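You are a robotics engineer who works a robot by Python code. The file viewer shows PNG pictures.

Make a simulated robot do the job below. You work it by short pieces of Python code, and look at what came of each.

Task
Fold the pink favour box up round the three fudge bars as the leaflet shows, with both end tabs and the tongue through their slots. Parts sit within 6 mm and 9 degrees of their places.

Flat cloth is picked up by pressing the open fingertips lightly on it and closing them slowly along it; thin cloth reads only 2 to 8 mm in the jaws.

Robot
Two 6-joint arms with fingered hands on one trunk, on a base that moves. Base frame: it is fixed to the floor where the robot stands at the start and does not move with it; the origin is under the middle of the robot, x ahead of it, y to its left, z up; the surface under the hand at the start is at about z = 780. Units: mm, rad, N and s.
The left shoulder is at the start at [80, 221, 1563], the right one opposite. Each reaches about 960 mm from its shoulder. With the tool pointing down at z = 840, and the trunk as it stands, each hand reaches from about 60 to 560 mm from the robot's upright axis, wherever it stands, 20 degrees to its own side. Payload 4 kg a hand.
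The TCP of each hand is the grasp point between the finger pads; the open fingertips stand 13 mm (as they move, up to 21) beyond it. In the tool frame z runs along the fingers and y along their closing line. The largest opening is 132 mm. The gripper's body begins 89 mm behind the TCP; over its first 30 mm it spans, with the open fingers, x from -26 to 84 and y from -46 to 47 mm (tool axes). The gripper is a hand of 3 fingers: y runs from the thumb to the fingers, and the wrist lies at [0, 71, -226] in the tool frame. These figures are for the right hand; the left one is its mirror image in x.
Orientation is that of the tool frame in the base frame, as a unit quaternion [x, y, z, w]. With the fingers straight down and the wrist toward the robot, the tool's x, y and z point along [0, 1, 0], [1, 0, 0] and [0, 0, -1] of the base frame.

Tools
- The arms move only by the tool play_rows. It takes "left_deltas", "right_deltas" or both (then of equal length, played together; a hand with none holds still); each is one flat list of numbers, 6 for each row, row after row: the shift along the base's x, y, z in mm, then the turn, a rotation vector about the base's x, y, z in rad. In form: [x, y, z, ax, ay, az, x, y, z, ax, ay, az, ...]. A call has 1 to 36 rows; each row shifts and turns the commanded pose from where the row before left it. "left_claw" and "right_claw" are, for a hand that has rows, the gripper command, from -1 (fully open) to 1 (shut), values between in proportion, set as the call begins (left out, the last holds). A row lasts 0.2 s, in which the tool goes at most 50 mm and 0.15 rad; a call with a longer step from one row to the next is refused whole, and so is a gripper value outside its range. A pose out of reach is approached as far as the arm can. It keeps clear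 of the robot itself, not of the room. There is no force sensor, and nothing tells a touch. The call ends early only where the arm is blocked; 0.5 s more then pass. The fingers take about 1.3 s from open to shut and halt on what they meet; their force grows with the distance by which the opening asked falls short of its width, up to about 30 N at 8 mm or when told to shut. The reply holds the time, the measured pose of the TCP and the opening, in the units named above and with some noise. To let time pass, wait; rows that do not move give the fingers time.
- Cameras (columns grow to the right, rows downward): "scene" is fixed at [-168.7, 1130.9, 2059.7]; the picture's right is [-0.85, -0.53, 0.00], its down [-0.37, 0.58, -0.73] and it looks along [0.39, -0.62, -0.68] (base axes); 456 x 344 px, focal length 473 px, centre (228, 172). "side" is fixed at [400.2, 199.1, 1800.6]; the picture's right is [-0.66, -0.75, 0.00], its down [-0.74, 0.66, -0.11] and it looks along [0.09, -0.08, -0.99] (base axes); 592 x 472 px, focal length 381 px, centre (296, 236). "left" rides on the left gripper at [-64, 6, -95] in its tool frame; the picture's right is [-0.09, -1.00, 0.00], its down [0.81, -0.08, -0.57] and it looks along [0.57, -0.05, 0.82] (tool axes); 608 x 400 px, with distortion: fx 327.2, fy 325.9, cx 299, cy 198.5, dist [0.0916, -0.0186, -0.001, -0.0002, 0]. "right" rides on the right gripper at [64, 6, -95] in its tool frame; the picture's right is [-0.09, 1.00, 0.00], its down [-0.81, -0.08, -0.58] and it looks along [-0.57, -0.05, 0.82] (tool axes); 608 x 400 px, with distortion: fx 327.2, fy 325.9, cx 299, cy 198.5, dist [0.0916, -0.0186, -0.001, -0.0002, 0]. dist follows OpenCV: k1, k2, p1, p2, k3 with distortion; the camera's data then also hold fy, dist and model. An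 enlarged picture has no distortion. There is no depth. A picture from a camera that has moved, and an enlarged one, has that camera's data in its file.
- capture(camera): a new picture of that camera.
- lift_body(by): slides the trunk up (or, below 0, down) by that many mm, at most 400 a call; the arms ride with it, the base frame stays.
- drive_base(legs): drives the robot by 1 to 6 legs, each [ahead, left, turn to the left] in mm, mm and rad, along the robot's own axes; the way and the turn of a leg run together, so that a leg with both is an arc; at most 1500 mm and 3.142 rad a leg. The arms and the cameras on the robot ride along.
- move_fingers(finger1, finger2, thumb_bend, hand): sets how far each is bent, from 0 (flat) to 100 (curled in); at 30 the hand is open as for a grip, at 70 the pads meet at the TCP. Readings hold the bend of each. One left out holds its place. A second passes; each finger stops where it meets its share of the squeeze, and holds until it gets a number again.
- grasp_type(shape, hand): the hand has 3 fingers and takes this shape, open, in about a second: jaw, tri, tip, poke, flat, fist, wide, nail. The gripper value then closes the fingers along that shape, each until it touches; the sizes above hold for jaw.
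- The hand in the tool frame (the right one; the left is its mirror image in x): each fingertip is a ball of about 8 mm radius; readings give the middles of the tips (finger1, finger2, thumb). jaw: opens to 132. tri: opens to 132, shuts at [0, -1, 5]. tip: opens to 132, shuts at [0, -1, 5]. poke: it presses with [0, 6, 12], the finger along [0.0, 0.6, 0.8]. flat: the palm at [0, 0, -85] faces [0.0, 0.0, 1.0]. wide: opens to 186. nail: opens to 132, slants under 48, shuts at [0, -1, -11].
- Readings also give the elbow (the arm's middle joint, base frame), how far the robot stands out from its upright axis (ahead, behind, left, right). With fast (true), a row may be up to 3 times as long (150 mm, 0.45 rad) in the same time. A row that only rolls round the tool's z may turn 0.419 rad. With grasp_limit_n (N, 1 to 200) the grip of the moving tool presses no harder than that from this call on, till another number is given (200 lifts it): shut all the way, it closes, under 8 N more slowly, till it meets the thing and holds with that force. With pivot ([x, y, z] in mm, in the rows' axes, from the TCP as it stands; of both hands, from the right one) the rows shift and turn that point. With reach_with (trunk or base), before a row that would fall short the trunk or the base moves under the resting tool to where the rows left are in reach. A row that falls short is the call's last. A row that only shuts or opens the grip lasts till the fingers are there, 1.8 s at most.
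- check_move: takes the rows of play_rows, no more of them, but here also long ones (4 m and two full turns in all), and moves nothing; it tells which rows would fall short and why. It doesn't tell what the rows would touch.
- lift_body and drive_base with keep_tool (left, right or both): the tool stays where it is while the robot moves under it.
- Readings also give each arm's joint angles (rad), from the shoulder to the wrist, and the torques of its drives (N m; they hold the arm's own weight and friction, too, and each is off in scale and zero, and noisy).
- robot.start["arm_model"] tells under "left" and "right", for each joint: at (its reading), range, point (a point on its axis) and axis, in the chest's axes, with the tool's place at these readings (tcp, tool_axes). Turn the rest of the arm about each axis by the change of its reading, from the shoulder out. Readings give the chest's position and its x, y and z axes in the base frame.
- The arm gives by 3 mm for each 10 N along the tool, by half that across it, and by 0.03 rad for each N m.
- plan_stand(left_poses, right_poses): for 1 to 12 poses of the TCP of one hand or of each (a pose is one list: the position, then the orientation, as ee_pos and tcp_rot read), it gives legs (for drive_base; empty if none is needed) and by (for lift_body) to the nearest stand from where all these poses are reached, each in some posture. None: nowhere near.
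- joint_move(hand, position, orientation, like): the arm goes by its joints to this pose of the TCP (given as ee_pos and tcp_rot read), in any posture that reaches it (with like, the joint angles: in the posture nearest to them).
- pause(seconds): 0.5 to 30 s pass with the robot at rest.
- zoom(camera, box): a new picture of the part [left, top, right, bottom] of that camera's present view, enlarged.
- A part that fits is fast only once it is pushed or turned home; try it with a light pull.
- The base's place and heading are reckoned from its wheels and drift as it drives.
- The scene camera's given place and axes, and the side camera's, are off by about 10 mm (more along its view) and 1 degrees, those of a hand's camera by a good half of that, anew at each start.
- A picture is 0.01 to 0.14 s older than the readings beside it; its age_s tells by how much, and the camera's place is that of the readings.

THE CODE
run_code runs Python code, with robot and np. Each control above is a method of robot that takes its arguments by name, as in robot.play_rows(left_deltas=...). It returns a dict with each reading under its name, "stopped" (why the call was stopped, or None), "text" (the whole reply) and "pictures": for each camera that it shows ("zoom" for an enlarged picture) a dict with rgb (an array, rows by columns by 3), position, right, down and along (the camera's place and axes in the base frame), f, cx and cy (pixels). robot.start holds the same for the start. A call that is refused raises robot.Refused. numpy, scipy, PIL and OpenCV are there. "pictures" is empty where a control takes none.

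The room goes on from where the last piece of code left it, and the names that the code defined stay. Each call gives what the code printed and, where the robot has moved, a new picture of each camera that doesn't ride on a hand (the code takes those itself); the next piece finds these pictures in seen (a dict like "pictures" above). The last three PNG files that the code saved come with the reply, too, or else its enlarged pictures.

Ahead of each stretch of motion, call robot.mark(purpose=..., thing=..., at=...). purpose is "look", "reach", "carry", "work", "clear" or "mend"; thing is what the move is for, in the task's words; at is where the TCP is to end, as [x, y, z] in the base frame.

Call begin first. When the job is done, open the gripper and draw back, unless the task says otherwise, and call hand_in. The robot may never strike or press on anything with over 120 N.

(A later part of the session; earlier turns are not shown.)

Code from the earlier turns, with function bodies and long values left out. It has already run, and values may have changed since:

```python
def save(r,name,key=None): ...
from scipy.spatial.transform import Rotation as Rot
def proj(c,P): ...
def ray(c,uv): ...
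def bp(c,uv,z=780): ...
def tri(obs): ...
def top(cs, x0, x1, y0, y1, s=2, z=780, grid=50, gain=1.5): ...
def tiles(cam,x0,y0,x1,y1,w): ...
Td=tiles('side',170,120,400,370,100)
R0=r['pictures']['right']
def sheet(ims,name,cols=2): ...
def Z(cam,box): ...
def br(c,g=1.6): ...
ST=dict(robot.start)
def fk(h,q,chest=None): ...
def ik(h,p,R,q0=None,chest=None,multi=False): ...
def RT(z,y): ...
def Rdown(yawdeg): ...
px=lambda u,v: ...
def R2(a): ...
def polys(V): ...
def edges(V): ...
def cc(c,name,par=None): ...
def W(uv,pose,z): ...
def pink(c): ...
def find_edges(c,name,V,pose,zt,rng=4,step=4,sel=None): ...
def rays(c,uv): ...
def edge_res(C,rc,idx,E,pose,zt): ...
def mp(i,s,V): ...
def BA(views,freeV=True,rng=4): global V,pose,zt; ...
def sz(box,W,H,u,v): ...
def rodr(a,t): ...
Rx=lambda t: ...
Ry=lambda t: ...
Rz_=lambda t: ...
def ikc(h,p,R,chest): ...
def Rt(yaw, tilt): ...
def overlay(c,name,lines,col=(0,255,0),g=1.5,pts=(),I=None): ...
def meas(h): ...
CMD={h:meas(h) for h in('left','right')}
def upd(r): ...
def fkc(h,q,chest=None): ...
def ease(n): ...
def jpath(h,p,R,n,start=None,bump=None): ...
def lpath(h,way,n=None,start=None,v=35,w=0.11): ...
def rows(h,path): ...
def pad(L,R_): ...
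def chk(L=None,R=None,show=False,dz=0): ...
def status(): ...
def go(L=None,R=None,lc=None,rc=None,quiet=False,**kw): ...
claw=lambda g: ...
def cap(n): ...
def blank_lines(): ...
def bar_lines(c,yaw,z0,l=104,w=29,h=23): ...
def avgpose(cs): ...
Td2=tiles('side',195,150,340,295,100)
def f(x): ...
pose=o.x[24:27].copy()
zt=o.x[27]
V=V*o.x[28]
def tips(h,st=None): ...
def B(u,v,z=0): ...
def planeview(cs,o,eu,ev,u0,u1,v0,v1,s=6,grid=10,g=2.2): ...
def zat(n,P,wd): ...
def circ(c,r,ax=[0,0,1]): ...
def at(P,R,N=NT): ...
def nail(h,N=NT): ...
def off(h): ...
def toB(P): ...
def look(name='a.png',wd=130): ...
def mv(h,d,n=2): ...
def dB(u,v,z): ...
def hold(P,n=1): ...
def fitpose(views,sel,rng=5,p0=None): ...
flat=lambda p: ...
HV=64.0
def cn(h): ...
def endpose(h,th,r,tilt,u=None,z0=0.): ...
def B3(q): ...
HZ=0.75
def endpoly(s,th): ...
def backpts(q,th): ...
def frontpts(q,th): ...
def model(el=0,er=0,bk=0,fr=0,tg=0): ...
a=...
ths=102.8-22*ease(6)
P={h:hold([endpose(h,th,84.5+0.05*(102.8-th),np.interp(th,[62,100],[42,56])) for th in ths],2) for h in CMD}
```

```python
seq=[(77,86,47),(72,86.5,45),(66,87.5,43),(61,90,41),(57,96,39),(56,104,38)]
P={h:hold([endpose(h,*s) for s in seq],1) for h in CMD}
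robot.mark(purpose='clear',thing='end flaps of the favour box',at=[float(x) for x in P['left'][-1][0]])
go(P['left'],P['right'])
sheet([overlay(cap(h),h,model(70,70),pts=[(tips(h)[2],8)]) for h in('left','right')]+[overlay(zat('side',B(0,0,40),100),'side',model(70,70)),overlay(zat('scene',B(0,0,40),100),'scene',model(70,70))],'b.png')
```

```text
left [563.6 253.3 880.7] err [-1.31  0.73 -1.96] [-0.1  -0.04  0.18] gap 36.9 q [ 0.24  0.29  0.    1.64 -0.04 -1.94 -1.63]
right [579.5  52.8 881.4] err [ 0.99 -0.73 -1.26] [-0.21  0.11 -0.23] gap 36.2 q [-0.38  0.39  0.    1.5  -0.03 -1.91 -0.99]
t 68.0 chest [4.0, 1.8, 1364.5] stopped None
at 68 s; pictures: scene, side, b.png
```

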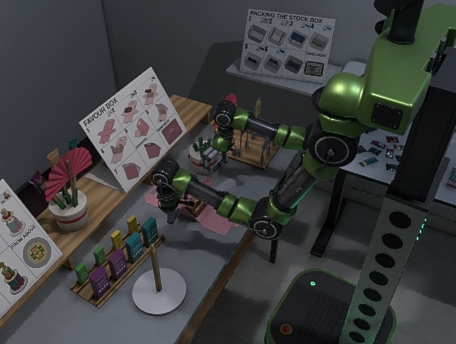

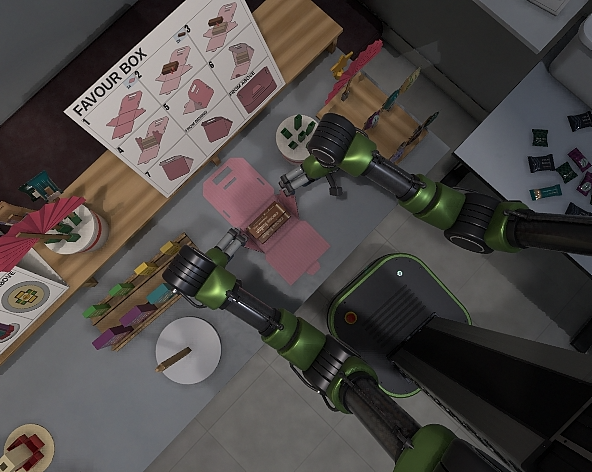

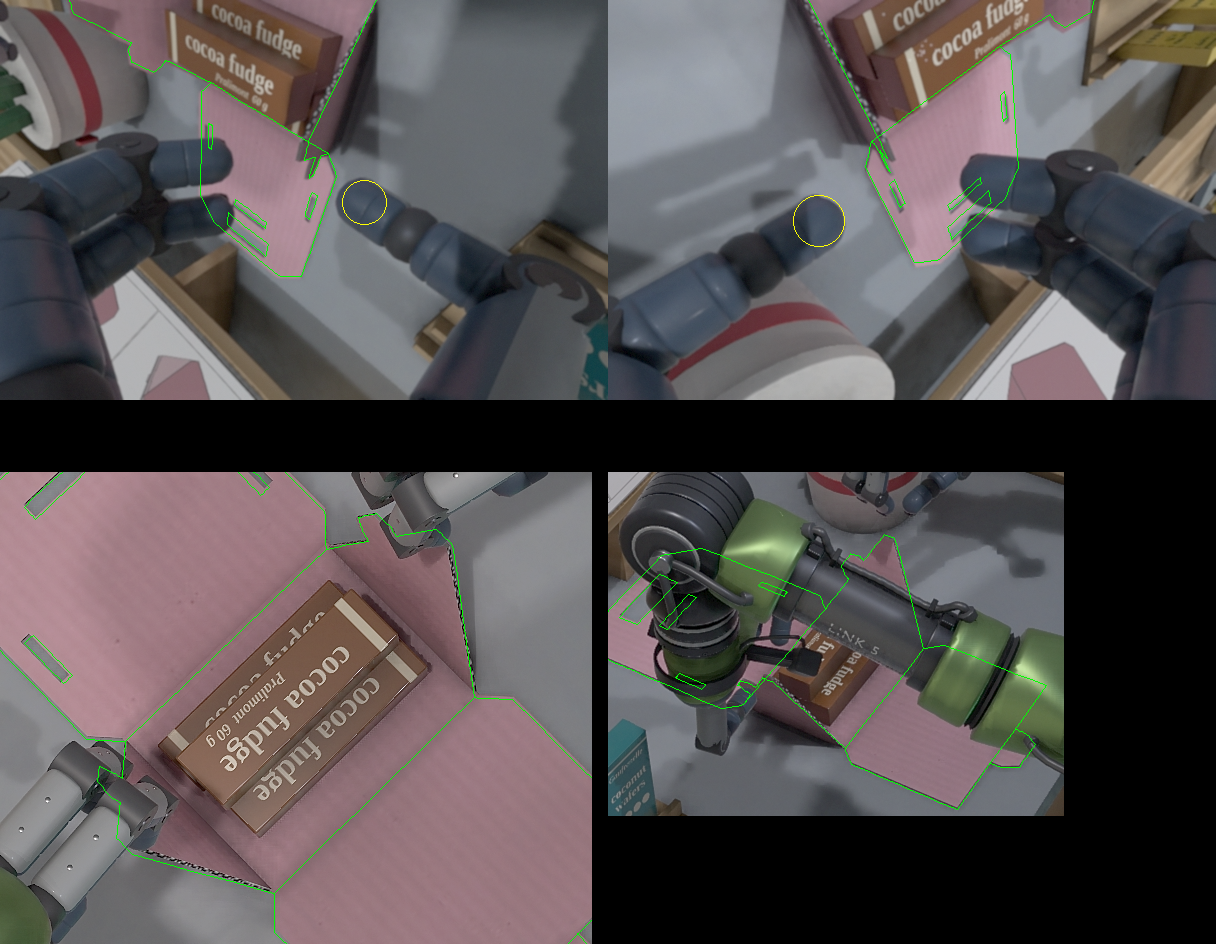

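```python
p=np.array(robot.start['right_ee_pos']);R=Rot.from_quat(robot.start['right_tcp_rot']).as_matrix()
a=planeview(cc(R0,'right'),p,R[:,1],R[:,2],-100,0,-80,20,s=5);b=planeview(cc(R0,'right'),p+R[:,0]*21,R[:,1],R[:,2],0,100,-80,20,s=5)
p,R=meas('left')
c=planeview(cc(zat('scene',p-60*R[:,2],80),'scene'),p,R[:,1],R[:,2],-100,100,-180,20,s=2.5,grid=20)
d=planeview(cc(Z('right',[420,0,608,124]),'right'),p,R[:,1],R[:,2],-100,100,-180,20,s=2.5,grid=20)
sheet([a,b,c,d],'a.png')
top([cc(c,'side') for c in Td2+Td[:0]]+[cc(Z('side',[280,230,380,310]),'side')],330,460,20,260,4,z=zt,grid=10).save('b.png')
for h in CMD: print(ST[h+'_joint torques'])
ch=np.array(ST['chest position'])
def Rhold(pitch): 
    t=np.radians(pitch);return RT(dB(np.sin(t),0,-np.cos(t)),dB(0,-1,0))
for pit in(50,56,62):
    for dz in(0,-50): print(pit,dz,ikc('right',B(-24,0,37),Rhold(pit),ch+[0,0,dz]))
```

```text
[2.66, 15.35, 1.7, 4.86, 0.06, 0.03, 0.42]
[-0.99, 16.94, -0.3, 5.99, -0.01, 0.22, -0.2]
50 0 (array([-0.78,  0.09,  0.  ,  1.49,  0.19, -0.54,  1.85]), np.float64(578.2176432261797), array([373.97,  70.9 , 961.77]), array([ 129.95, -169.42,  994.8 ]))
50 -50 (array([-0.78,  0.09,  0.  ,  1.64,  0.15, -0.68,  1.89]), np.float64(544.5575972748434), array([373.97,  70.9 , 961.77]), array([ 129.13, -170.24,  944.58]))
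56 0 (array([-0.8 ,  0.07,  0.  ,  1.47,  0.11, -0.41,  1.86]), np.float64(584.1484639583296), array([359.79,  70.07, 942.9 ]), array([ 122.87, -174.33,  993.25]))
56 -50 (array([-0.8 ,  0.06,  0.  ,  1.62,  0.08, -0.56,  1.89]), np.float64(549.1360604695636), array([359.79,  70.07, 942.9 ]), array([ 120.3 , -176.98,  942.63]))
62 0 (array([-0.82,  0.05,  0.  ,  1.42, -0.01, -0.27,  1.91]), np.float64(592.9795372809435), array([347.65,  69.36, 922.66]), array([ 118.21, -177.4 ,  992.36]))
62 -50 (array([-0.82,  0.04,  0.  ,  1.59, -0.01, -0.42,  1.91]), np.float64(556.7056809728334), array([347.65,  69.36, 922.66]), array([ 113.7 , -182.25,  941.38]))
at 68 s; pictures: a.png, b.png
```

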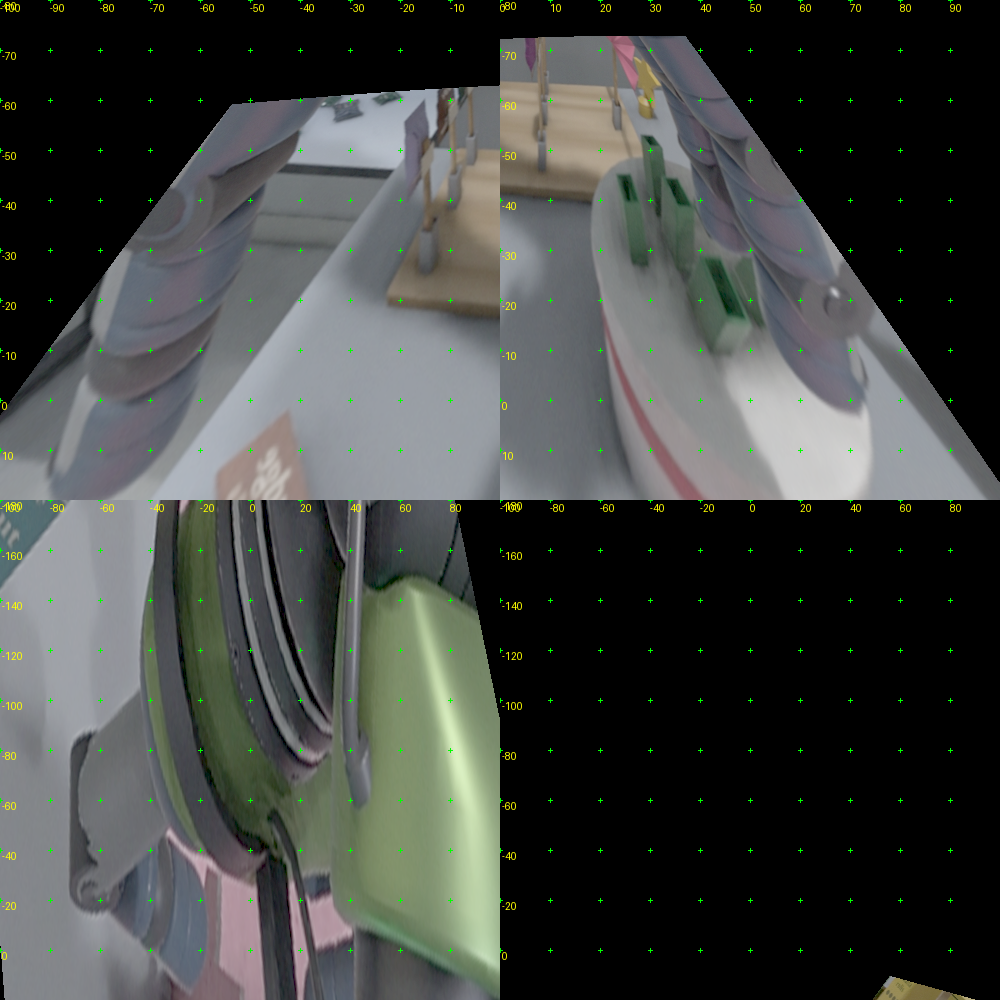

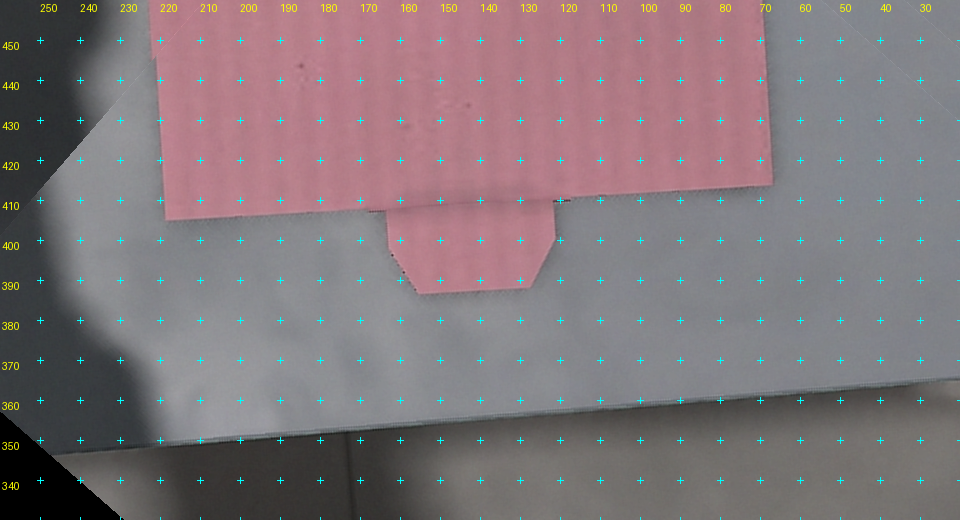

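```python
from scipy.spatial import cKDTree
def boxpts(lo,hi,s=6):
    g=np.stack(np.meshgrid(*[np.linspace(a,b,max(2,int((b-a)/s)+1)) for a,b in zip(lo,hi)]),-1).reshape(-1,3)
    return g[(np.isclose(g,lo)|np.isclose(g,hi)).any(1)]
def cyl(c,r0,r1,z0,z1):
    o=[circ([*c,z],r)for z,r in zip(np.linspace(z0,z1,int((z1-z0)/6)+2),np.linspace(r0,r1,int((z1-z0)/6)+2))]+[circ([*c,z1],r) for r in np.arange(3,r1,8)];return np.vstack(o)
lf_=np.array([[772+(302-y)*0.06+s*0.55,y,876+s*0.83] for y in np.arange(-40,305,8) for s in np.arange(0,330,8)])
OBS={'pot':np.vstack([cyl([668,-42],47,58,780,882),cyl([668,-42],42,45,882,918)]),'rack':boxpts([572,341,780],[705,640,800]),'wafer':boxpts([595,358,780],[622,640,902]),'yellow':boxpts([670,370,780],[695,640,872]),
'peg':cyl([460,523],10,10,800,1022),'leaflet':lf_,'shelf':boxpts([768,-200,855],[800,600,877]),'props':np.vstack([boxpts([455,-165,780],[520,-135,935]),boxpts([540,-160,780],[620,-130,1010]),boxpts([455,-270,780],[540,-190,1010])])}
OBT={k:cKDTree(v) for k,v in OBS.items()}
FING={'nail':([(33,-98),(66,-48),(46,-19.5),(26,-11)],[(-28,-98),(-60,-47),(-40,-26),(-27,-11.5)]),
      'open':([(30,-98),(55,-45),(65,-15),(74,5)],[(-28,-98),(-55,-45),(-66,-15),(-75,4)]),
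      'wide':([(30,-98),(65,-50),(86,-27),(102,-13)],[(-28,-98),(-65,-50),(-87,-27),(-103,-13)]),
      'poke':([(30,-98),(56,-50),(30,-35),(15,-50)],[(-28,-98),(-35,-42),(-12,-12),(1,5)])}
def spheres(h,p,R,shape,chest=None):
    m=1 if h=='right' else -1;S=[]
    f,t=FING[shape]
    for x,ch_ in((12,f),(-12,f),(0,t)):
        ch_=np.array(ch_,float);rad=[12,11.5,9.5,8.5]
        for i in range(3):
            for s in np.linspace(0,1,5): y,z=ch_[i]*(1-s)+ch_[i+1]*s;S.append((x,y,z,rad[i]*(1-s)+rad[i+1]*s,'thumb' if x==0 else 'fing'))
    S+=[(0,0,-116,32,'palm'),(0,8,-138,42,'palm'),(0,35,-178,42,'palm'),(70*m,6,-102,19,'cam'),(45*m,6,-112,10,'cam'),(-45*m,20,-160,15,'palm')]
    C=np.array([s[:3] for s in S],float)@R.T+p;r=[s[3] for s in S];nm=[s[4] for s in S]
    q,D,w,e=ikc(h,p,R,np.array(ST['chest position'] if chest is None else chest))
    if e is not None:
        for s in np.linspace(0,1,9): C=np.vstack([C,w*(1-s)+e*s]);r.append(70 if s==0 else 50);nm.append('arm')
    return C,np.array(r),nm,q,D
def cloud(Ls):
    o=[]
    for Lp in Ls:
        for i in range(len(Lp)-1): o.append(np.linspace(Lp[i],Lp[i+1],max(2,int(np.linalg.norm(Lp[i+1]-Lp[i])/3))))
    return np.vstack(o)
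def clear(PL,PR,sl,sr,extra={},dz=0):
    PL,PR=pad(PL or[CMD['left']],PR or[CMD['right']]);best={};T=dict(OBT,**{k:cKDTree(v) for k,v in extra.items()});Q={'left':[],'right':[]}
    def rec(k,d,i,n):
        if k not in best or d<best[k][0]: best[k]=(round(float(d)),i,n)
    for i,(a,b) in enumerate(zip(PL,PR)):
        ch=np.array(ST['chest position'])+[0,0,dz]
        A=spheres('left',*a,sl,ch);Bq=spheres('right',*b,sr,ch)
        for h,(C,r,nm,q,D) in(('left',A),('right',Bq)):
            Q[h].append(np.r_[q if q is not None else np.full(7,np.nan),D])
            for k,t in T.items():
                d=t.query(C)[0]-r;j=d.argmin();rec(h[0]+'-'+k,d[j],i,nm[j])
            d=C[:,2]-r-zt;j=d.argmin();rec(h[0]+'-table',d[j],i,nm[j])
        d=np.linalg.norm(A[0][:,None]-Bq[0][None],axis=2)-A[1][:,None]-Bq[1][None];j=np.unravel_index(d.argmin(),d.shape);rec('hands',d[j],i,A[2][j[0]]+'/'+Bq[2][j[1]])
    print({k:v for k,v in best.items() if v[0]<40})
    for h in Q: A=np.array(Q[h]);print(' ',h,'min',A.min(0),'max',A.max(0))
ends70={'ends':cloud(model(70,70)[:2]),'bars':B3(boxpts([-30,-54,0],[30,54,26],4).tolist()+boxpts([-15,-54,26],[15,54,50],4).tolist())}
PIT=58
eR=np.array([-22.6,0,36+0.0])  # point on the ends' front edge line (u,v,z)
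def edgept(z): return np.array([-48.6+z*44.2/88.1,0,z])
def holdpose(z,depth,v=0,pit=PIT):
    R=Rhold(pit);return (B3(edgept(z)+[0,v,0])+R[:,2]*(depth-5),R)
pre=holdpose(38,-45)
PR=jpath('right',*pre,28,bump=[-25,-25,25])
PL=lpath('left',[(B(60,125,105),Rt(-74,38)),(B(118,105,55),Rt(-68,37))],n=10)
clear(PL,PR,'nail','nail',ends70);chk(PL,PR)
for p,R in PR[::3]: print(p.round(),R[:,2],R[:,0])
```

```text
{'l-rack': (25, 9, 'thumb'), 'l-wafer': (-7, 4, 'thumb'), 'l-yellow': (26, 8, 'thumb'), 'l-ends': (32, 0, 'thumb'), 'l-table': (39, 9, 'thumb'), 'r-pot': (39, 0, 'thumb'), 'r-ends': (5, 10, 'thumb'), 'r-bars': (39, 13, 'thumb')}
  left min [  0.2    0.33   0.     1.06  -0.05  -1.92  -1.62 555.71] max [  0.27   0.58   0.     1.59  -0.04  -1.65  -1.39 657.79]
  right min [ -0.9   -0.04   0.     1.49  -0.12  -1.89  -0.95 518.31] max [ -0.39   0.39   0.     1.75  -0.03  -0.46   2.08 578.97]
left 28 max step 17.4 0.025 D 657
  qmin [ 0.2   0.33  0.    1.06 -0.05 -1.92 -1.62] qmax [ 0.27  0.58  0.    1.59 -0.04 -1.65 -1.39]
right 28 max step 12.9 0.136 D 578
  qmin [-0.9  -0.04  0.    1.49 -0.12 -1.89 -0.95] qmax [-0.39  0.39  0.    1.75 -0.03 -0.46  2.08]
every row is in reach
left fingertips at the last pose, as now bent (base frame): [[671.0, 248.0, 858.0], [693.0, 257.0, 858.0], [666.0, 293.0, 827.0]]
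right fingertips at the last pose, as now bent (base frame): [[493.0, 122.0, 858.0], [480.0, 122.0, 838.0], [482.0, 175.0, 849.0]]
[581.  56. 882.] [ 0.17  0.6  -0.78] [-0.97  0.24 -0.02]
[593.  65. 882.] [ 0.33  0.58 -0.74] [-0.91  0.42 -0.08]
[604.  73. 888.] [ 0.55  0.53 -0.64] [-0.76  0.64 -0.12]
[608.  79. 900.] [ 0.75  0.43 -0.5 ] [-0.52  0.85 -0.07]
[601.  82. 910.] [ 0.89  0.27 -0.36] [-0.25  0.96  0.13]
[583.  86. 910.] [ 0.95  0.12 -0.29] [0.01 0.91 0.41]
[559.  96. 897.] [ 0.95  0.01 -0.31] [0.21 0.71 0.67]
[534. 113. 876.] [ 0.92 -0.03 -0.39] [0.36 0.44 0.83]
[511. 133. 856.] [ 0.88  0.   -0.47] [0.46 0.19 0.87]
[495. 149. 844.] [ 0.85  0.05 -0.53] [0.53 0.03 0.85]
at 68 s; pictures: scene, side
```

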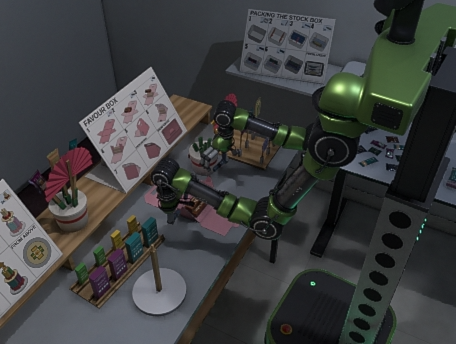

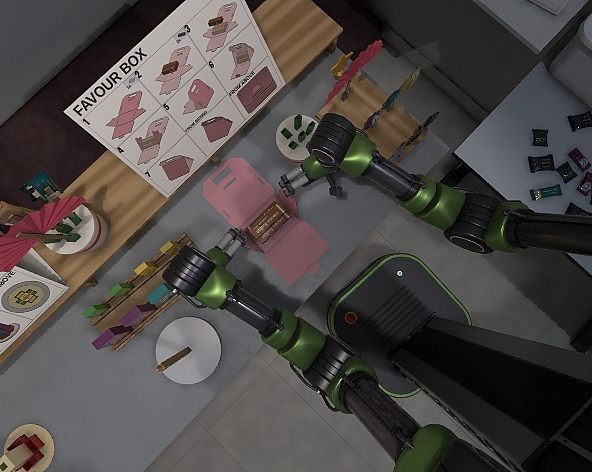

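```python
PRo=jpath('right',*pre,26)
PRp=lpath('right',[([555,52,902],CMD['right'][1]),([505,95,895],CMD['right'][1]),(pre[0],CMD['right'][1])],n=26)
PR=[(a[0],b[1]) for a,b in zip(PRp,PRo)]
PL=lpath('left',[(B(35,92,114),Rt(-76,36)),(B(98,82,90),Rt(-71,35)),(B(124,86,48),Rt(-68,35))],n=14)
clear(PL,PR,'nail','nail',ends70);chk(PL,PR)
clear([PL[-1]],[PR[-1]],'poke','wide',ends70)
clear([PL[-1]],[PR[-1]],'open','open',ends70)
```

```text
{'l-rack': (29, 25, 'thumb'), 'l-wafer': (28, 4, 'thumb'), 'l-ends': (27, 0, 'thumb'), 'l-table': (33, 13, 'thumb'), 'r-ends': (27, 0, 'thumb')}
  left min [  0.15   0.32   0.     1.01  -0.09  -1.94  -1.61 551.47] max [  0.23   0.6    0.     1.61  -0.04  -1.63  -1.35 664.5 ]
  right min [ -0.93  -0.08   0.     1.52  -0.24  -1.9   -0.95 472.73] max [ -0.38   0.38   0.     1.93  -0.03  -0.46   2.08 572.22]
left 26 max step 15.3 0.021 D 664
  qmin [ 0.15  0.32  0.    1.01 -0.09 -1.94 -1.61] qmax [ 0.23  0.6   0.    1.61 -0.04 -1.63 -1.35]
right 26 max step 10.1 0.146 D 572
  qmin [-0.93 -0.08  0.    1.52 -0.24 -1.9  -0.95] qmax [-0.38  0.38  0.    1.93 -0.03 -0.46  2.08]
every row is in reach
left fingertips at the last pose, as now bent (base frame): [[678.0, 229.0, 850.0], [700.0, 238.0, 850.0], [672.0, 275.0, 820.0]]
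right fingertips at the last pose, as now bent (base frame): [[493.0, 122.0, 858.0], [480.0, 121.0, 838.0], [482.0, 175.0, 849.0]]
{'l-wafer': (30, 0, 'palm'), 'l-table': (36, 0, 'thumb')}
  left min [  0.16   0.6    0.     1.01  -0.09  -1.63  -1.35 664.5 ] max [  0.16   0.6    0.     1.01  -0.09  -1.63  -1.35 664.5 ]
  right min [ -0.9   -0.04   0.     1.65  -0.12  -0.46   2.08 543.75] max [ -0.9   -0.04   0.     1.65  -0.12  -0.46   2.08 543.75]
{'l-rack': (26, 0, 'thumb'), 'l-wafer': (30, 0, 'palm'), 'l-table': (-7, 0, 'thumb'), 'r-ends': (37, 0, 'fing')}
  left min [  0.16   0.6    0.     1.01  -0.09  -1.63  -1.35 664.5 ] max [  0.16   0.6    0.     1.01  -0.09  -1.63  -1.35 664.5 ]
  right min [ -0.9   -0.04   0.     1.65  -0.12  -0.46   2.08 543.75] max [ -0.9   -0.04   0.     1.65  -0.12  -0.46   2.08 543.75]
at 68 s; pictures: scene, side
```

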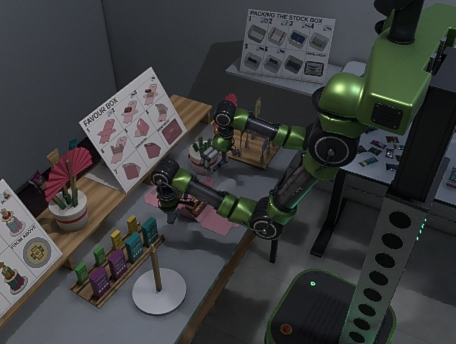

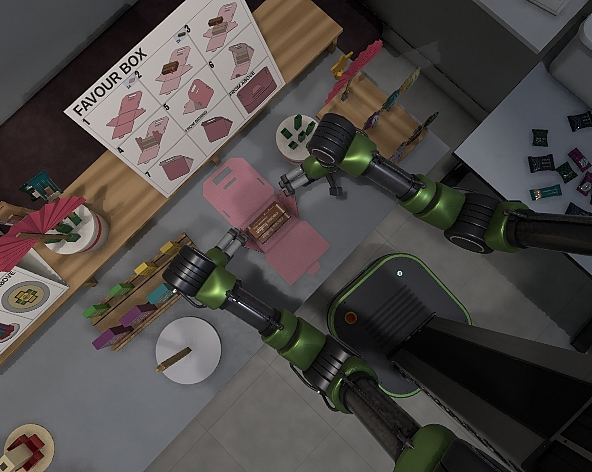

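```python
PL=lpath('left',[(B(35,92,114),Rt(-76,36)),(B(95,82,95),Rt(-71,35)),(B(122,86,66),Rt(-68,35))],n=16)
robot.mark(purpose='reach',thing='end flaps and handle wall of the favour box',at=[float(x) for x in pre[0]])
go(PL,PR)
r=upd(robot.grasp_type(shape='wide',hand='right'));r=upd(robot.grasp_type(shape='poke',hand='left'))
print(r['text'])
L10=cap('left');R10=cap('right')
sheet([overlay(L10,'left',model(70,70),pts=[(p,8) for p in tips('left')]),overlay(R10,'right',model(70,70),pts=[(p,8) for p in tips('right')]),br(zat('scene',meas('left')[0]+[0,20,30],80),2),br(zat('side',B(-30,0,50),140))],'a.png')
```

```text
left [680.8 246.3 845. ] err [-2.29  0.25 -0.81] [-0.02  0.18  0.07] gap 36.9 q [ 0.16  0.57  0.    1.11 -0.09 -1.71 -1.35]
right [493.5 148.  843.7] err [-1.04 -0.82 -0.61] [-0.04  0.05  0.02] gap 36.2 q [-0.91 -0.05  0.    1.66 -0.14 -0.46  2.11]
t 73.9 chest [3.5, 1.9, 1364.5] stopped None
time_s: 76.4
left_ee_pos: [680.8, 246.3, 845.0]
left_tcp_rot: [0.936, 0.183, 0.056, 0.295]
left_finger_gap: 0.2
left_shape: poke
left_bend: [75.0, 75.0, 72.0]
left_fingertips: [[-12.1, 12.2, -21.0], [12.3, 13.3, -20.7], [-0.7, 26.0, -11.9]]
left_joint angles: [0.159, 0.574, 0.0, 1.114, -0.086, -1.707, -1.354]
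left_joint torques: [1.93, 20.53, 1.87, 5.37, 0.07, -0.04, 0.43]
left_elbow: [313.2, 257.3, 1071.7]
right_ee_pos: [493.5, 148.0, 843.6]
right_tcp_rot: [0.874, 0.026, 0.484, -0.014]
right_finger_gap: 185.9
right_shape: wide
right_bend: [2.0, 2.0, 18.0]
right_fingertips: [[11.8, 102.1, -13.5], [-12.1, 101.6, -13.2], [-0.1, -102.8, -15.3]]
right_joint angles: [-0.906, -0.047, 0.0, 1.658, -0.143, -0.463, 2.107]
right_joint torques: [-0.45, 9.37, 0.12, 6.98, -0.4, 1.03, -0.37]
right_elbow: [94.7, -202.8, 987.2]
trunk travel left (down, up): [-615.0, 225.0]
robot x, y, heading: [2.1, 1.2, -0.003]
stands out: [713.0, 290.0, 365.0, 320.0]
chest position: [3.5, 1.9, 1364.5]
chest axes: [[1.0, 0.0, -0.0024], [0.0, 1.0, -0.0008], [0.0024, 0.0008, 1.0]]
at 76 s; pictures: scene, side, a.png
```

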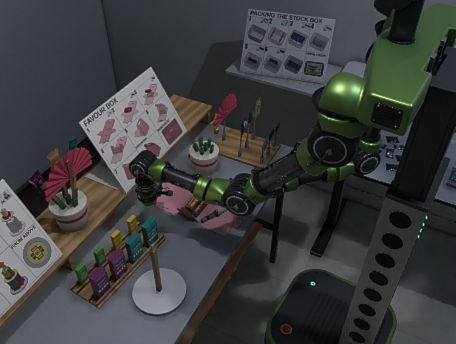

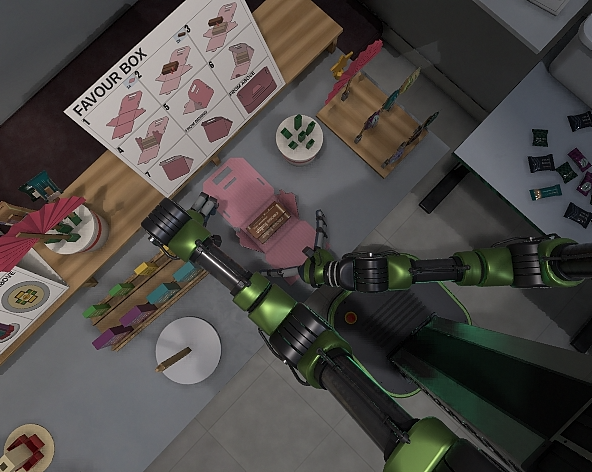

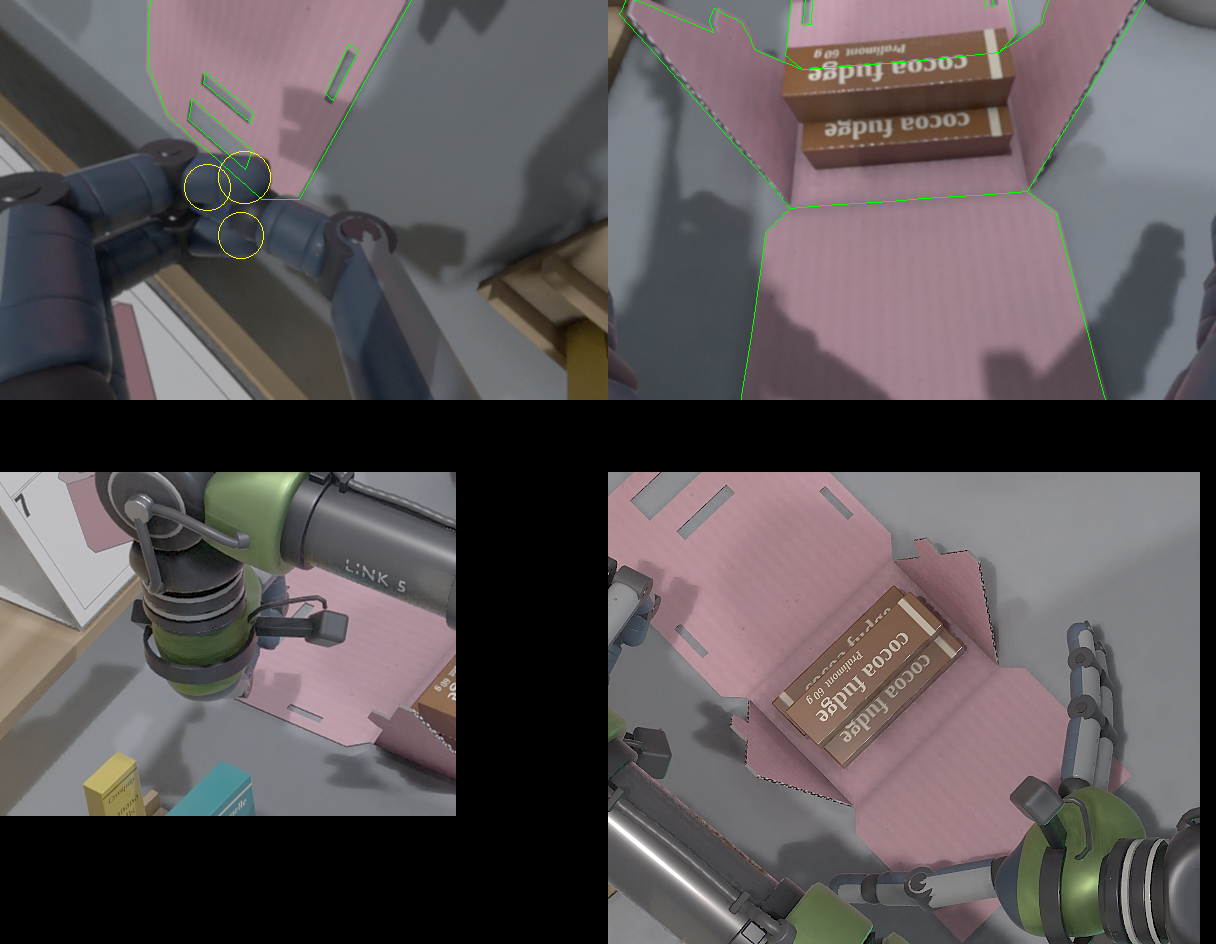

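```python
r=upd(robot.pause(seconds=1));print(ST['left_fingertips'],ST['left_bend'])
p,R=meas('left');c=Z('left',[60,100,460,363])
sheet([br(c,2.4),planeview(cc(c,'left'),p,R[:,1],R[:,2],-60,80,-70,20,s=4.3),br(zat('side',p,60),2),br(Z('left',[140,120,340,252]),2.6)],'a.png')
```

```text
[[-11.7, 13.2, -21.9], [11.3, 13.1, -21.9], [0.0, 25.4, -13.6]] [75.0, 75.0, 75.0]
at 77 s; pictures: scene, side, a.png
```

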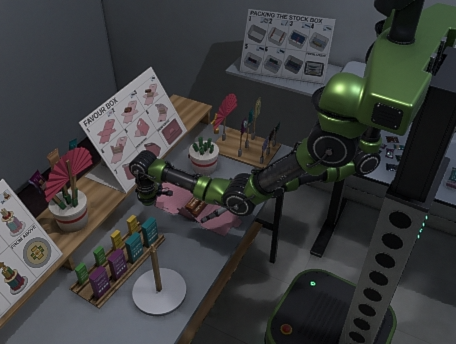

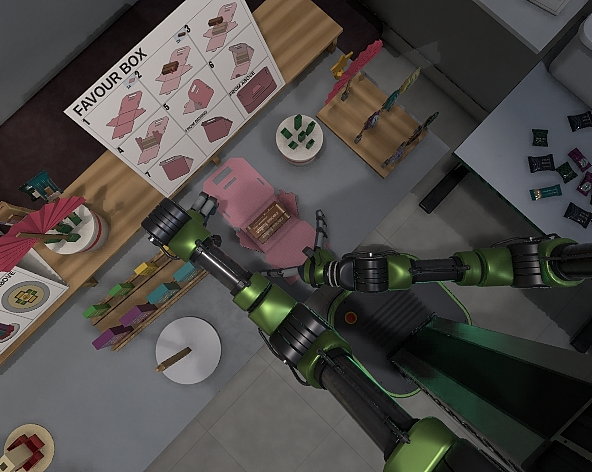

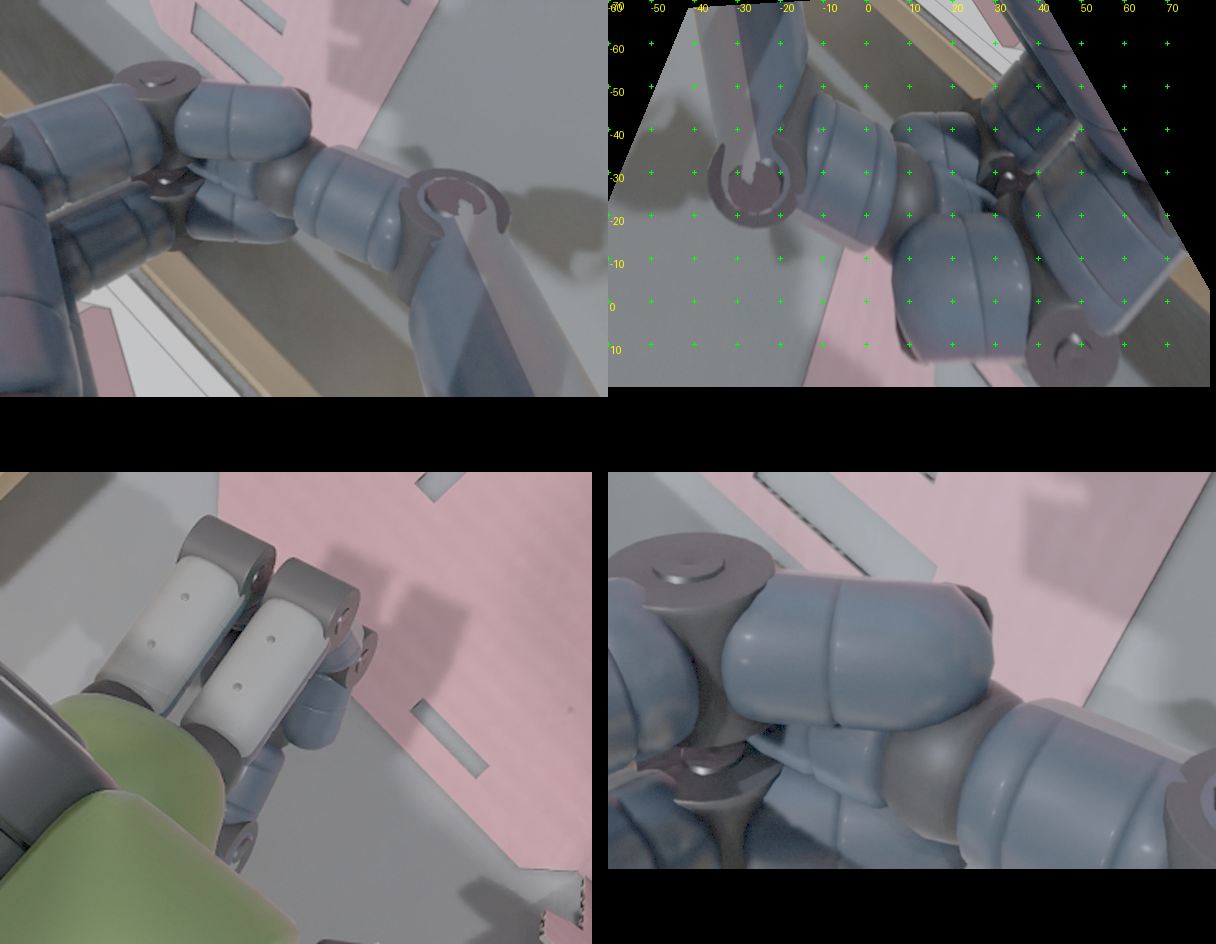

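```python
robot.mark(purpose='mend',thing='left hand shape for the handle wall',at=[681,246,845])
upd(robot.move_fingers(thumb_bend=60,finger1=100,finger2=100,hand='left'));print(ST['left_fingertips'],ST['left_bend'])
p,R=meas('left');c=Z('left',[20,60,500,376])
sheet([overlay(c,'left',[],pts=[(q,8) for q in tips('left')],g=2.4),planeview(cc(c,'left'),p,R[:,1],R[:,2],-60,80,-70,20,s=4.3),br(zat('side',p,60),2),planeview(cc(c,'left'),p-21*R[:,0],R[:,1],R[:,2],-60,80,-80,10,s=4.3)],'a.png')
```

```text
[[-11.6, 8.6, -19.2], [11.6, 9.0, -19.3], [0.5, 23.2, -13.0]] [77.0, 76.0, 79.0]
at 79 s; pictures: scene, side, a.png
```

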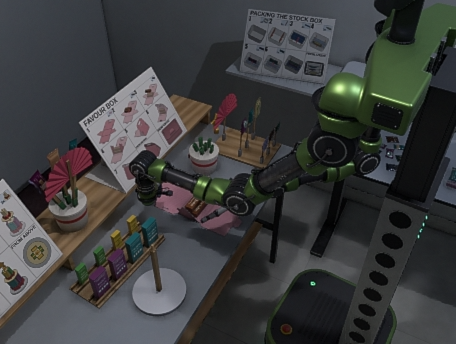

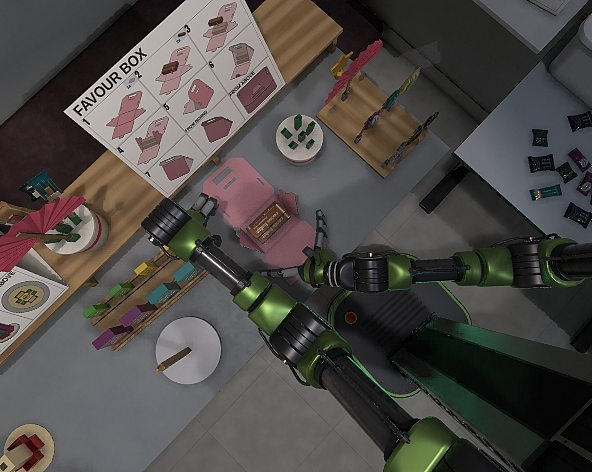

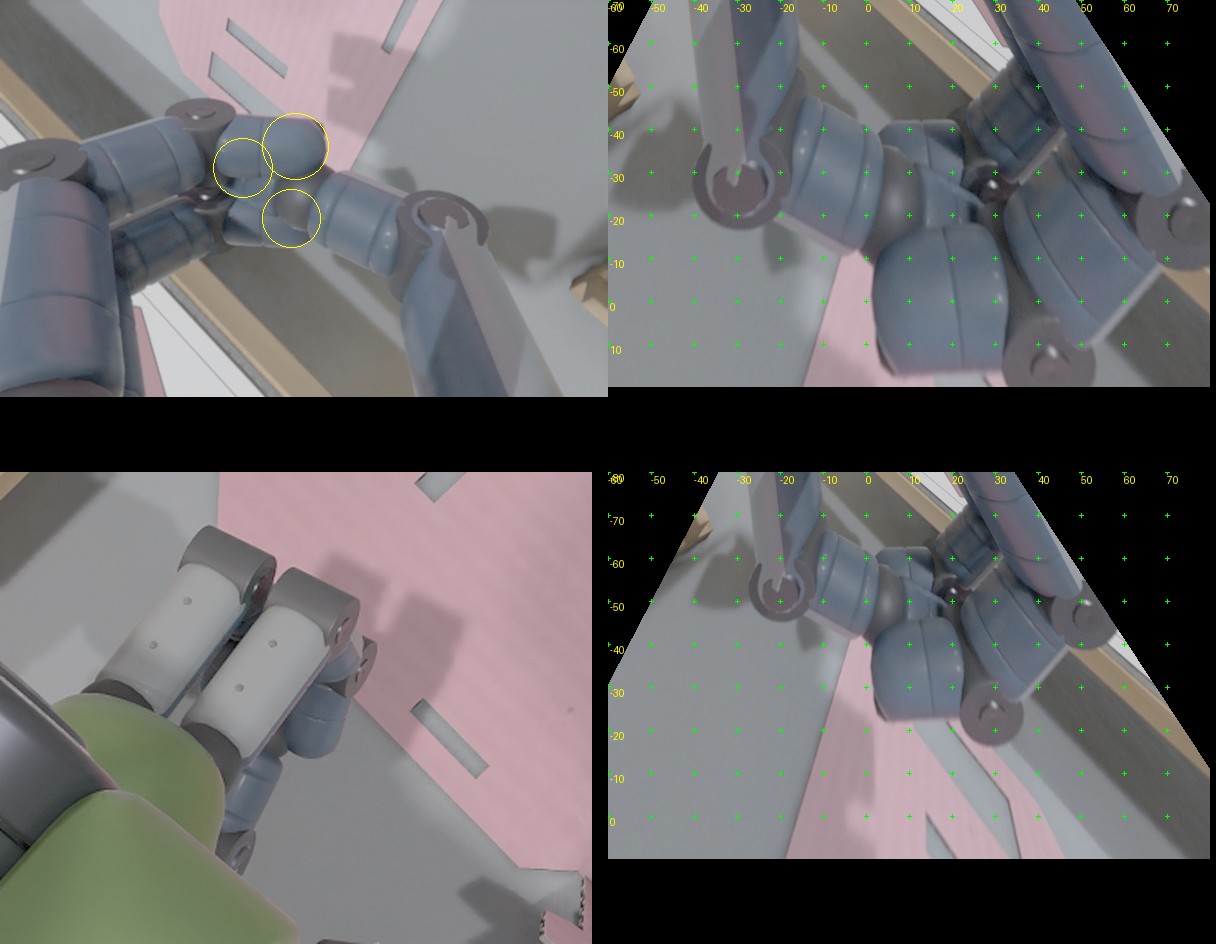

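```python
upd(robot.move_fingers(thumb_bend=45,finger1=40,finger2=40,hand='left'));print(ST['left_fingertips'],ST['left_bend'])
sheet([overlay(cap('left'),'left',[],pts=[(q,8) for q in tips('left')],g=2.4)],'a.png',1)
```

```text
[[-11.8, 9.1, -16.9], [11.8, 9.1, -16.7], [0.9, 21.3, -11.7]] [76.0, 76.0, 78.0]
at 80 s; pictures: scene, side, a.png
```

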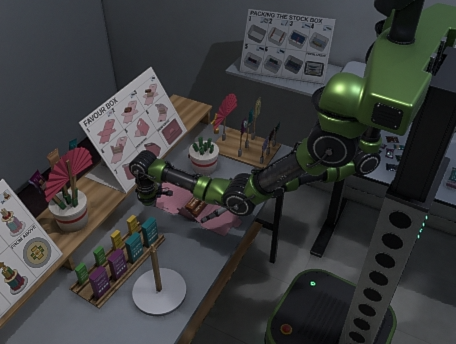

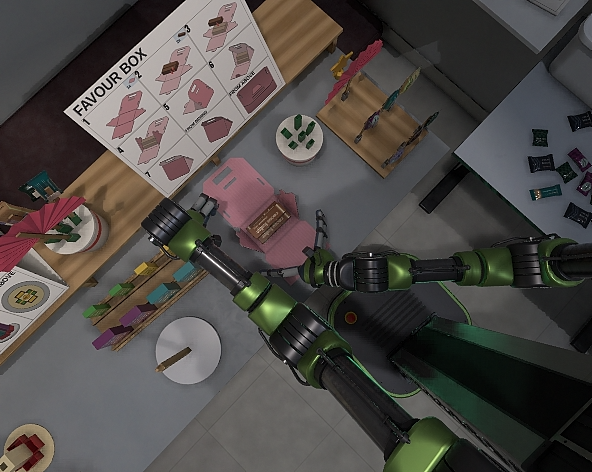

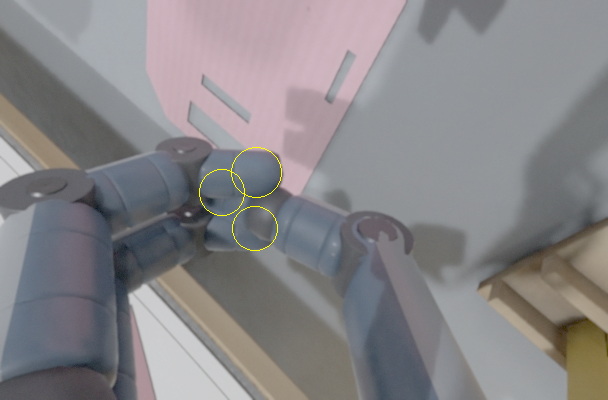

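```python
go(L=[CMD['left']],grasp_limit_n=200,quiet=True);print(ST['left_fingertips'],ST['left_bend'])
r=upd(robot.grasp_type(shape='jaw',hand='left'));print(ST['left_fingertips'],ST['left_bend'],r['stopped']);print(r['text'][:400])
sheet([overlay(cap('left'),'left',[],pts=[(q,8) for q in tips('left')],g=2.4)],'a.png',1)
```

```text
[[-12.1, 12.1, -13.0], [11.8, 10.3, -14.5], [0.0, 17.8, -9.4]] [74.0, 74.0, 78.0]
[[-12.1, 68.6, 6.3], [12.1, 69.1, 5.7], [0.5, -67.3, 6.9]] [33.0, 33.0, 31.0] None
time_s: 81.7
left_ee_pos: [680.8, 246.3, 844.9]
left_tcp_rot: [0.936, 0.183, 0.056, 0.295]
left_finger_gap: 128.1
left_shape: jaw
left_bend: [33.0, 33.0, 31.0]
left_fingertips: [[-12.1, 68.6, 6.3], [12.1, 69.1, 5.7], [0.5, -67.3, 6.9]]
left_joint angles: [0.159, 0.574, 0.0, 1.114, -0.086, -1.707, -1.354]
left_joint torques: [2.09, 20.45, 1.5, 5.59, 0.11, 0.03, 0.32]
left_elbow: [313.2, 257.3, 1071
at 82 s; pictures: scene, side, a.png
```

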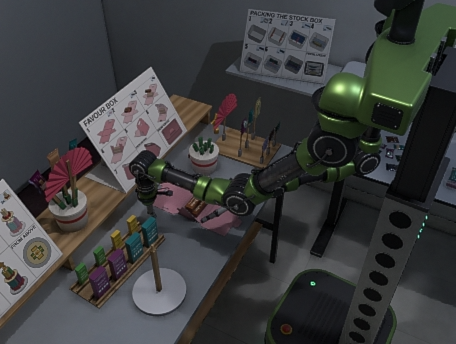

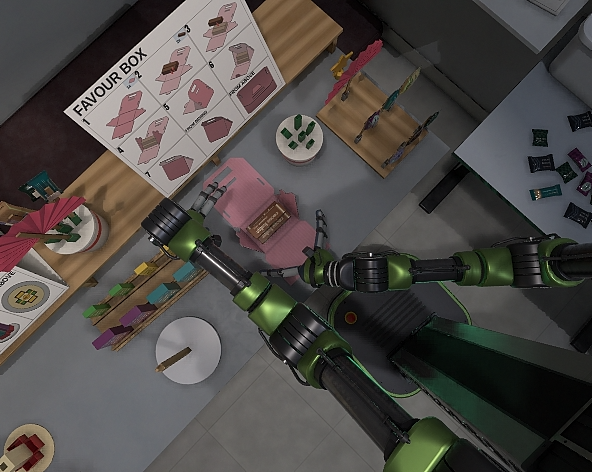

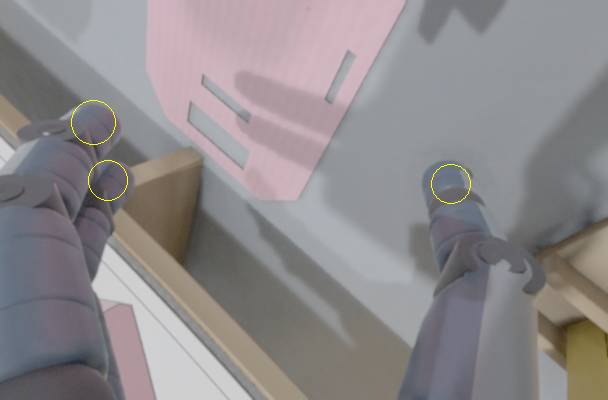

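```python
robot.mark(purpose='reach',thing='handle wall of the favour box',at=[681,246,845])
upd(robot.move_fingers(finger1=100,finger2=100,hand='left'));print(ST['left_fingertips'],ST['left_bend'])
p,R=meas('left');c=cap('left')
sheet([overlay(c,'left',[],pts=[(q,8) for q in tips('left')],g=2.4),planeview(cc(c,'left'),p-21*R[:,0],R[:,1],R[:,2],-60,80,-90,0,s=4.3),br(zat('side',p,70),2)],'a.png')
```

```text
[[-12.3, -7.4, -1.2], [12.6, -7.0, -3.4], [0.3, -75.2, 4.3]] [77.0, 78.0, 30.0]
at 83 s; pictures: scene, side, a.png
```

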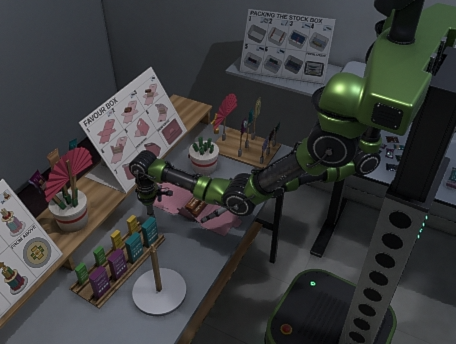

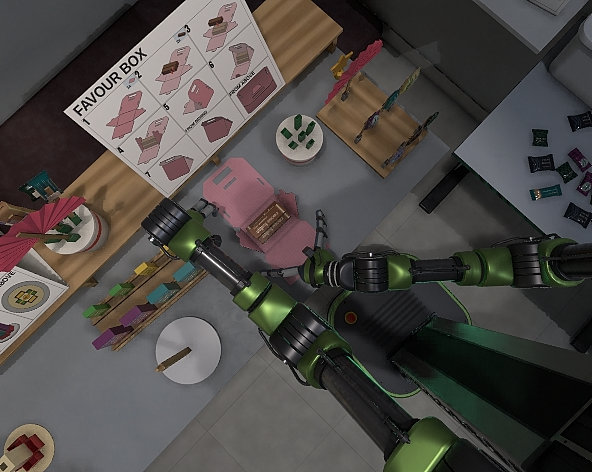

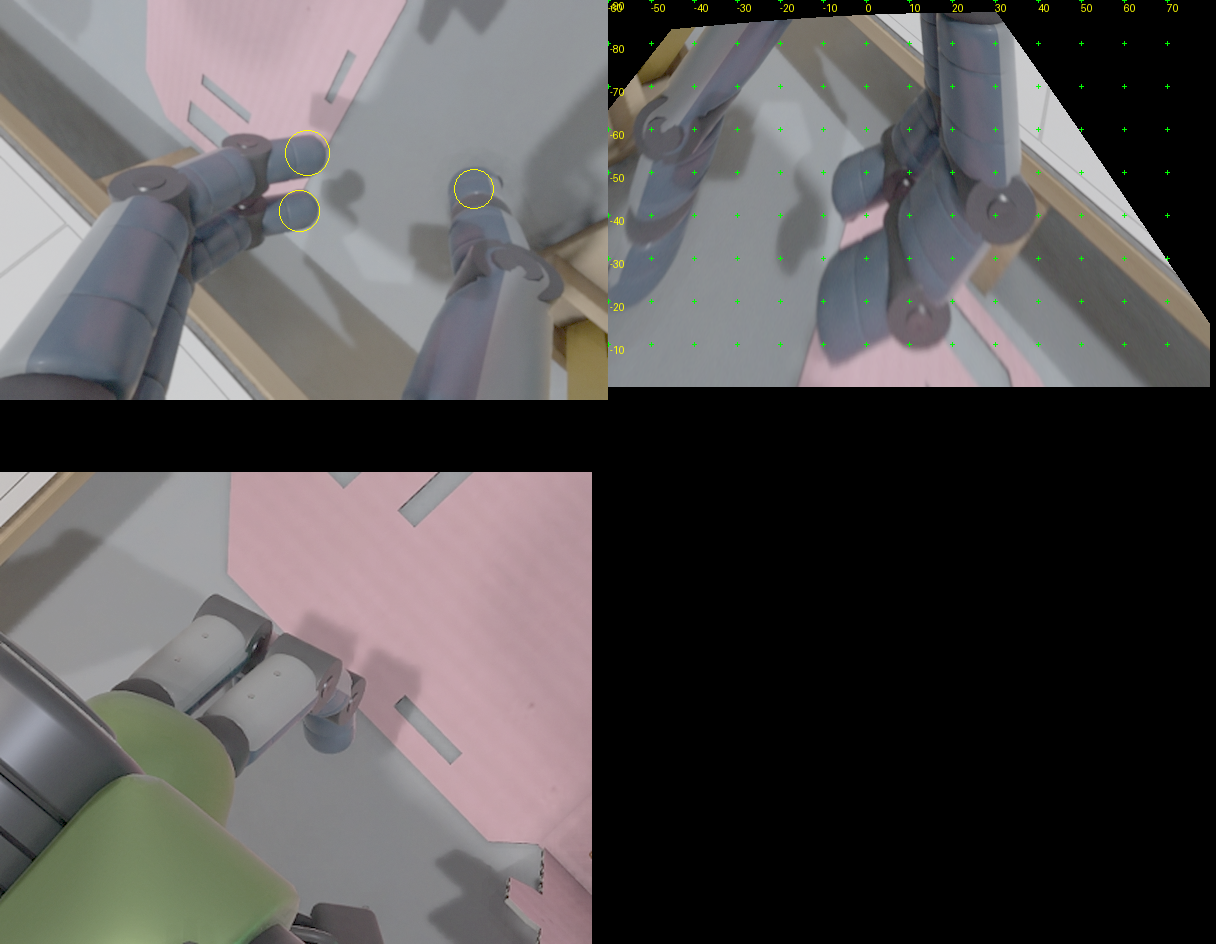

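```python
wclaw=lambda g:1-2*g/186
tgt=holdpose(38,18)
robot.mark(purpose='reach',thing='both end flaps of the favour box',at=[float(x) for x in tgt[0]])
go(R=hold(lpath('right',[tgt],n=7)))
print(ST['left_fingertips'],ST['left_bend'],ST['right_fingertips'],[toB(q) for q in tips('right')])
p,R=meas('left');c=cap('left')
sheet([overlay(c,'left',[],pts=[(q,8) for q in tips('left')],g=2.4),planeview(cc(c,'left'),p-21*R[:,0],R[:,1],R[:,2],-60,80,-90,0,s=4.3),overlay(cap('right'),'right',model(70,70)),br(zat('side',B(-20,0,50),110))],'a.png')
```

```text
left [680.8 246.3 845. ] err [-2.29  0.25 -0.81] [-0.02  0.18  0.07] gap 57.6 q [ 0.16  0.57  0.    1.11 -0.09 -1.71 -1.35]
right [547.2 150.1 810.4] err [-0.67 -1.86 -0.52] [-0.04  0.05  0.02] gap 185.9 q [-0.81  0.07  0.    1.44  0.08 -0.35  1.86]
t 85.2 chest [3.7, 2.0, 1364.5] stopped None
[[-12.0, -21.9, -44.0], [12.4, -21.7, -44.4], [0.3, -75.2, 4.3]] [100.0, 100.0, 30.0] [[11.8, 102.1, -13.5], [-12.1, 101.6, -13.2], [-0.1, -102.8, -15.3]] [array([ -24.43, -103.91,   47.83]), array([ -36.86, -103.42,   27.41]), array([-32.35, 100.99,  38.55])]
at 85 s; pictures: scene, side, a.png
```

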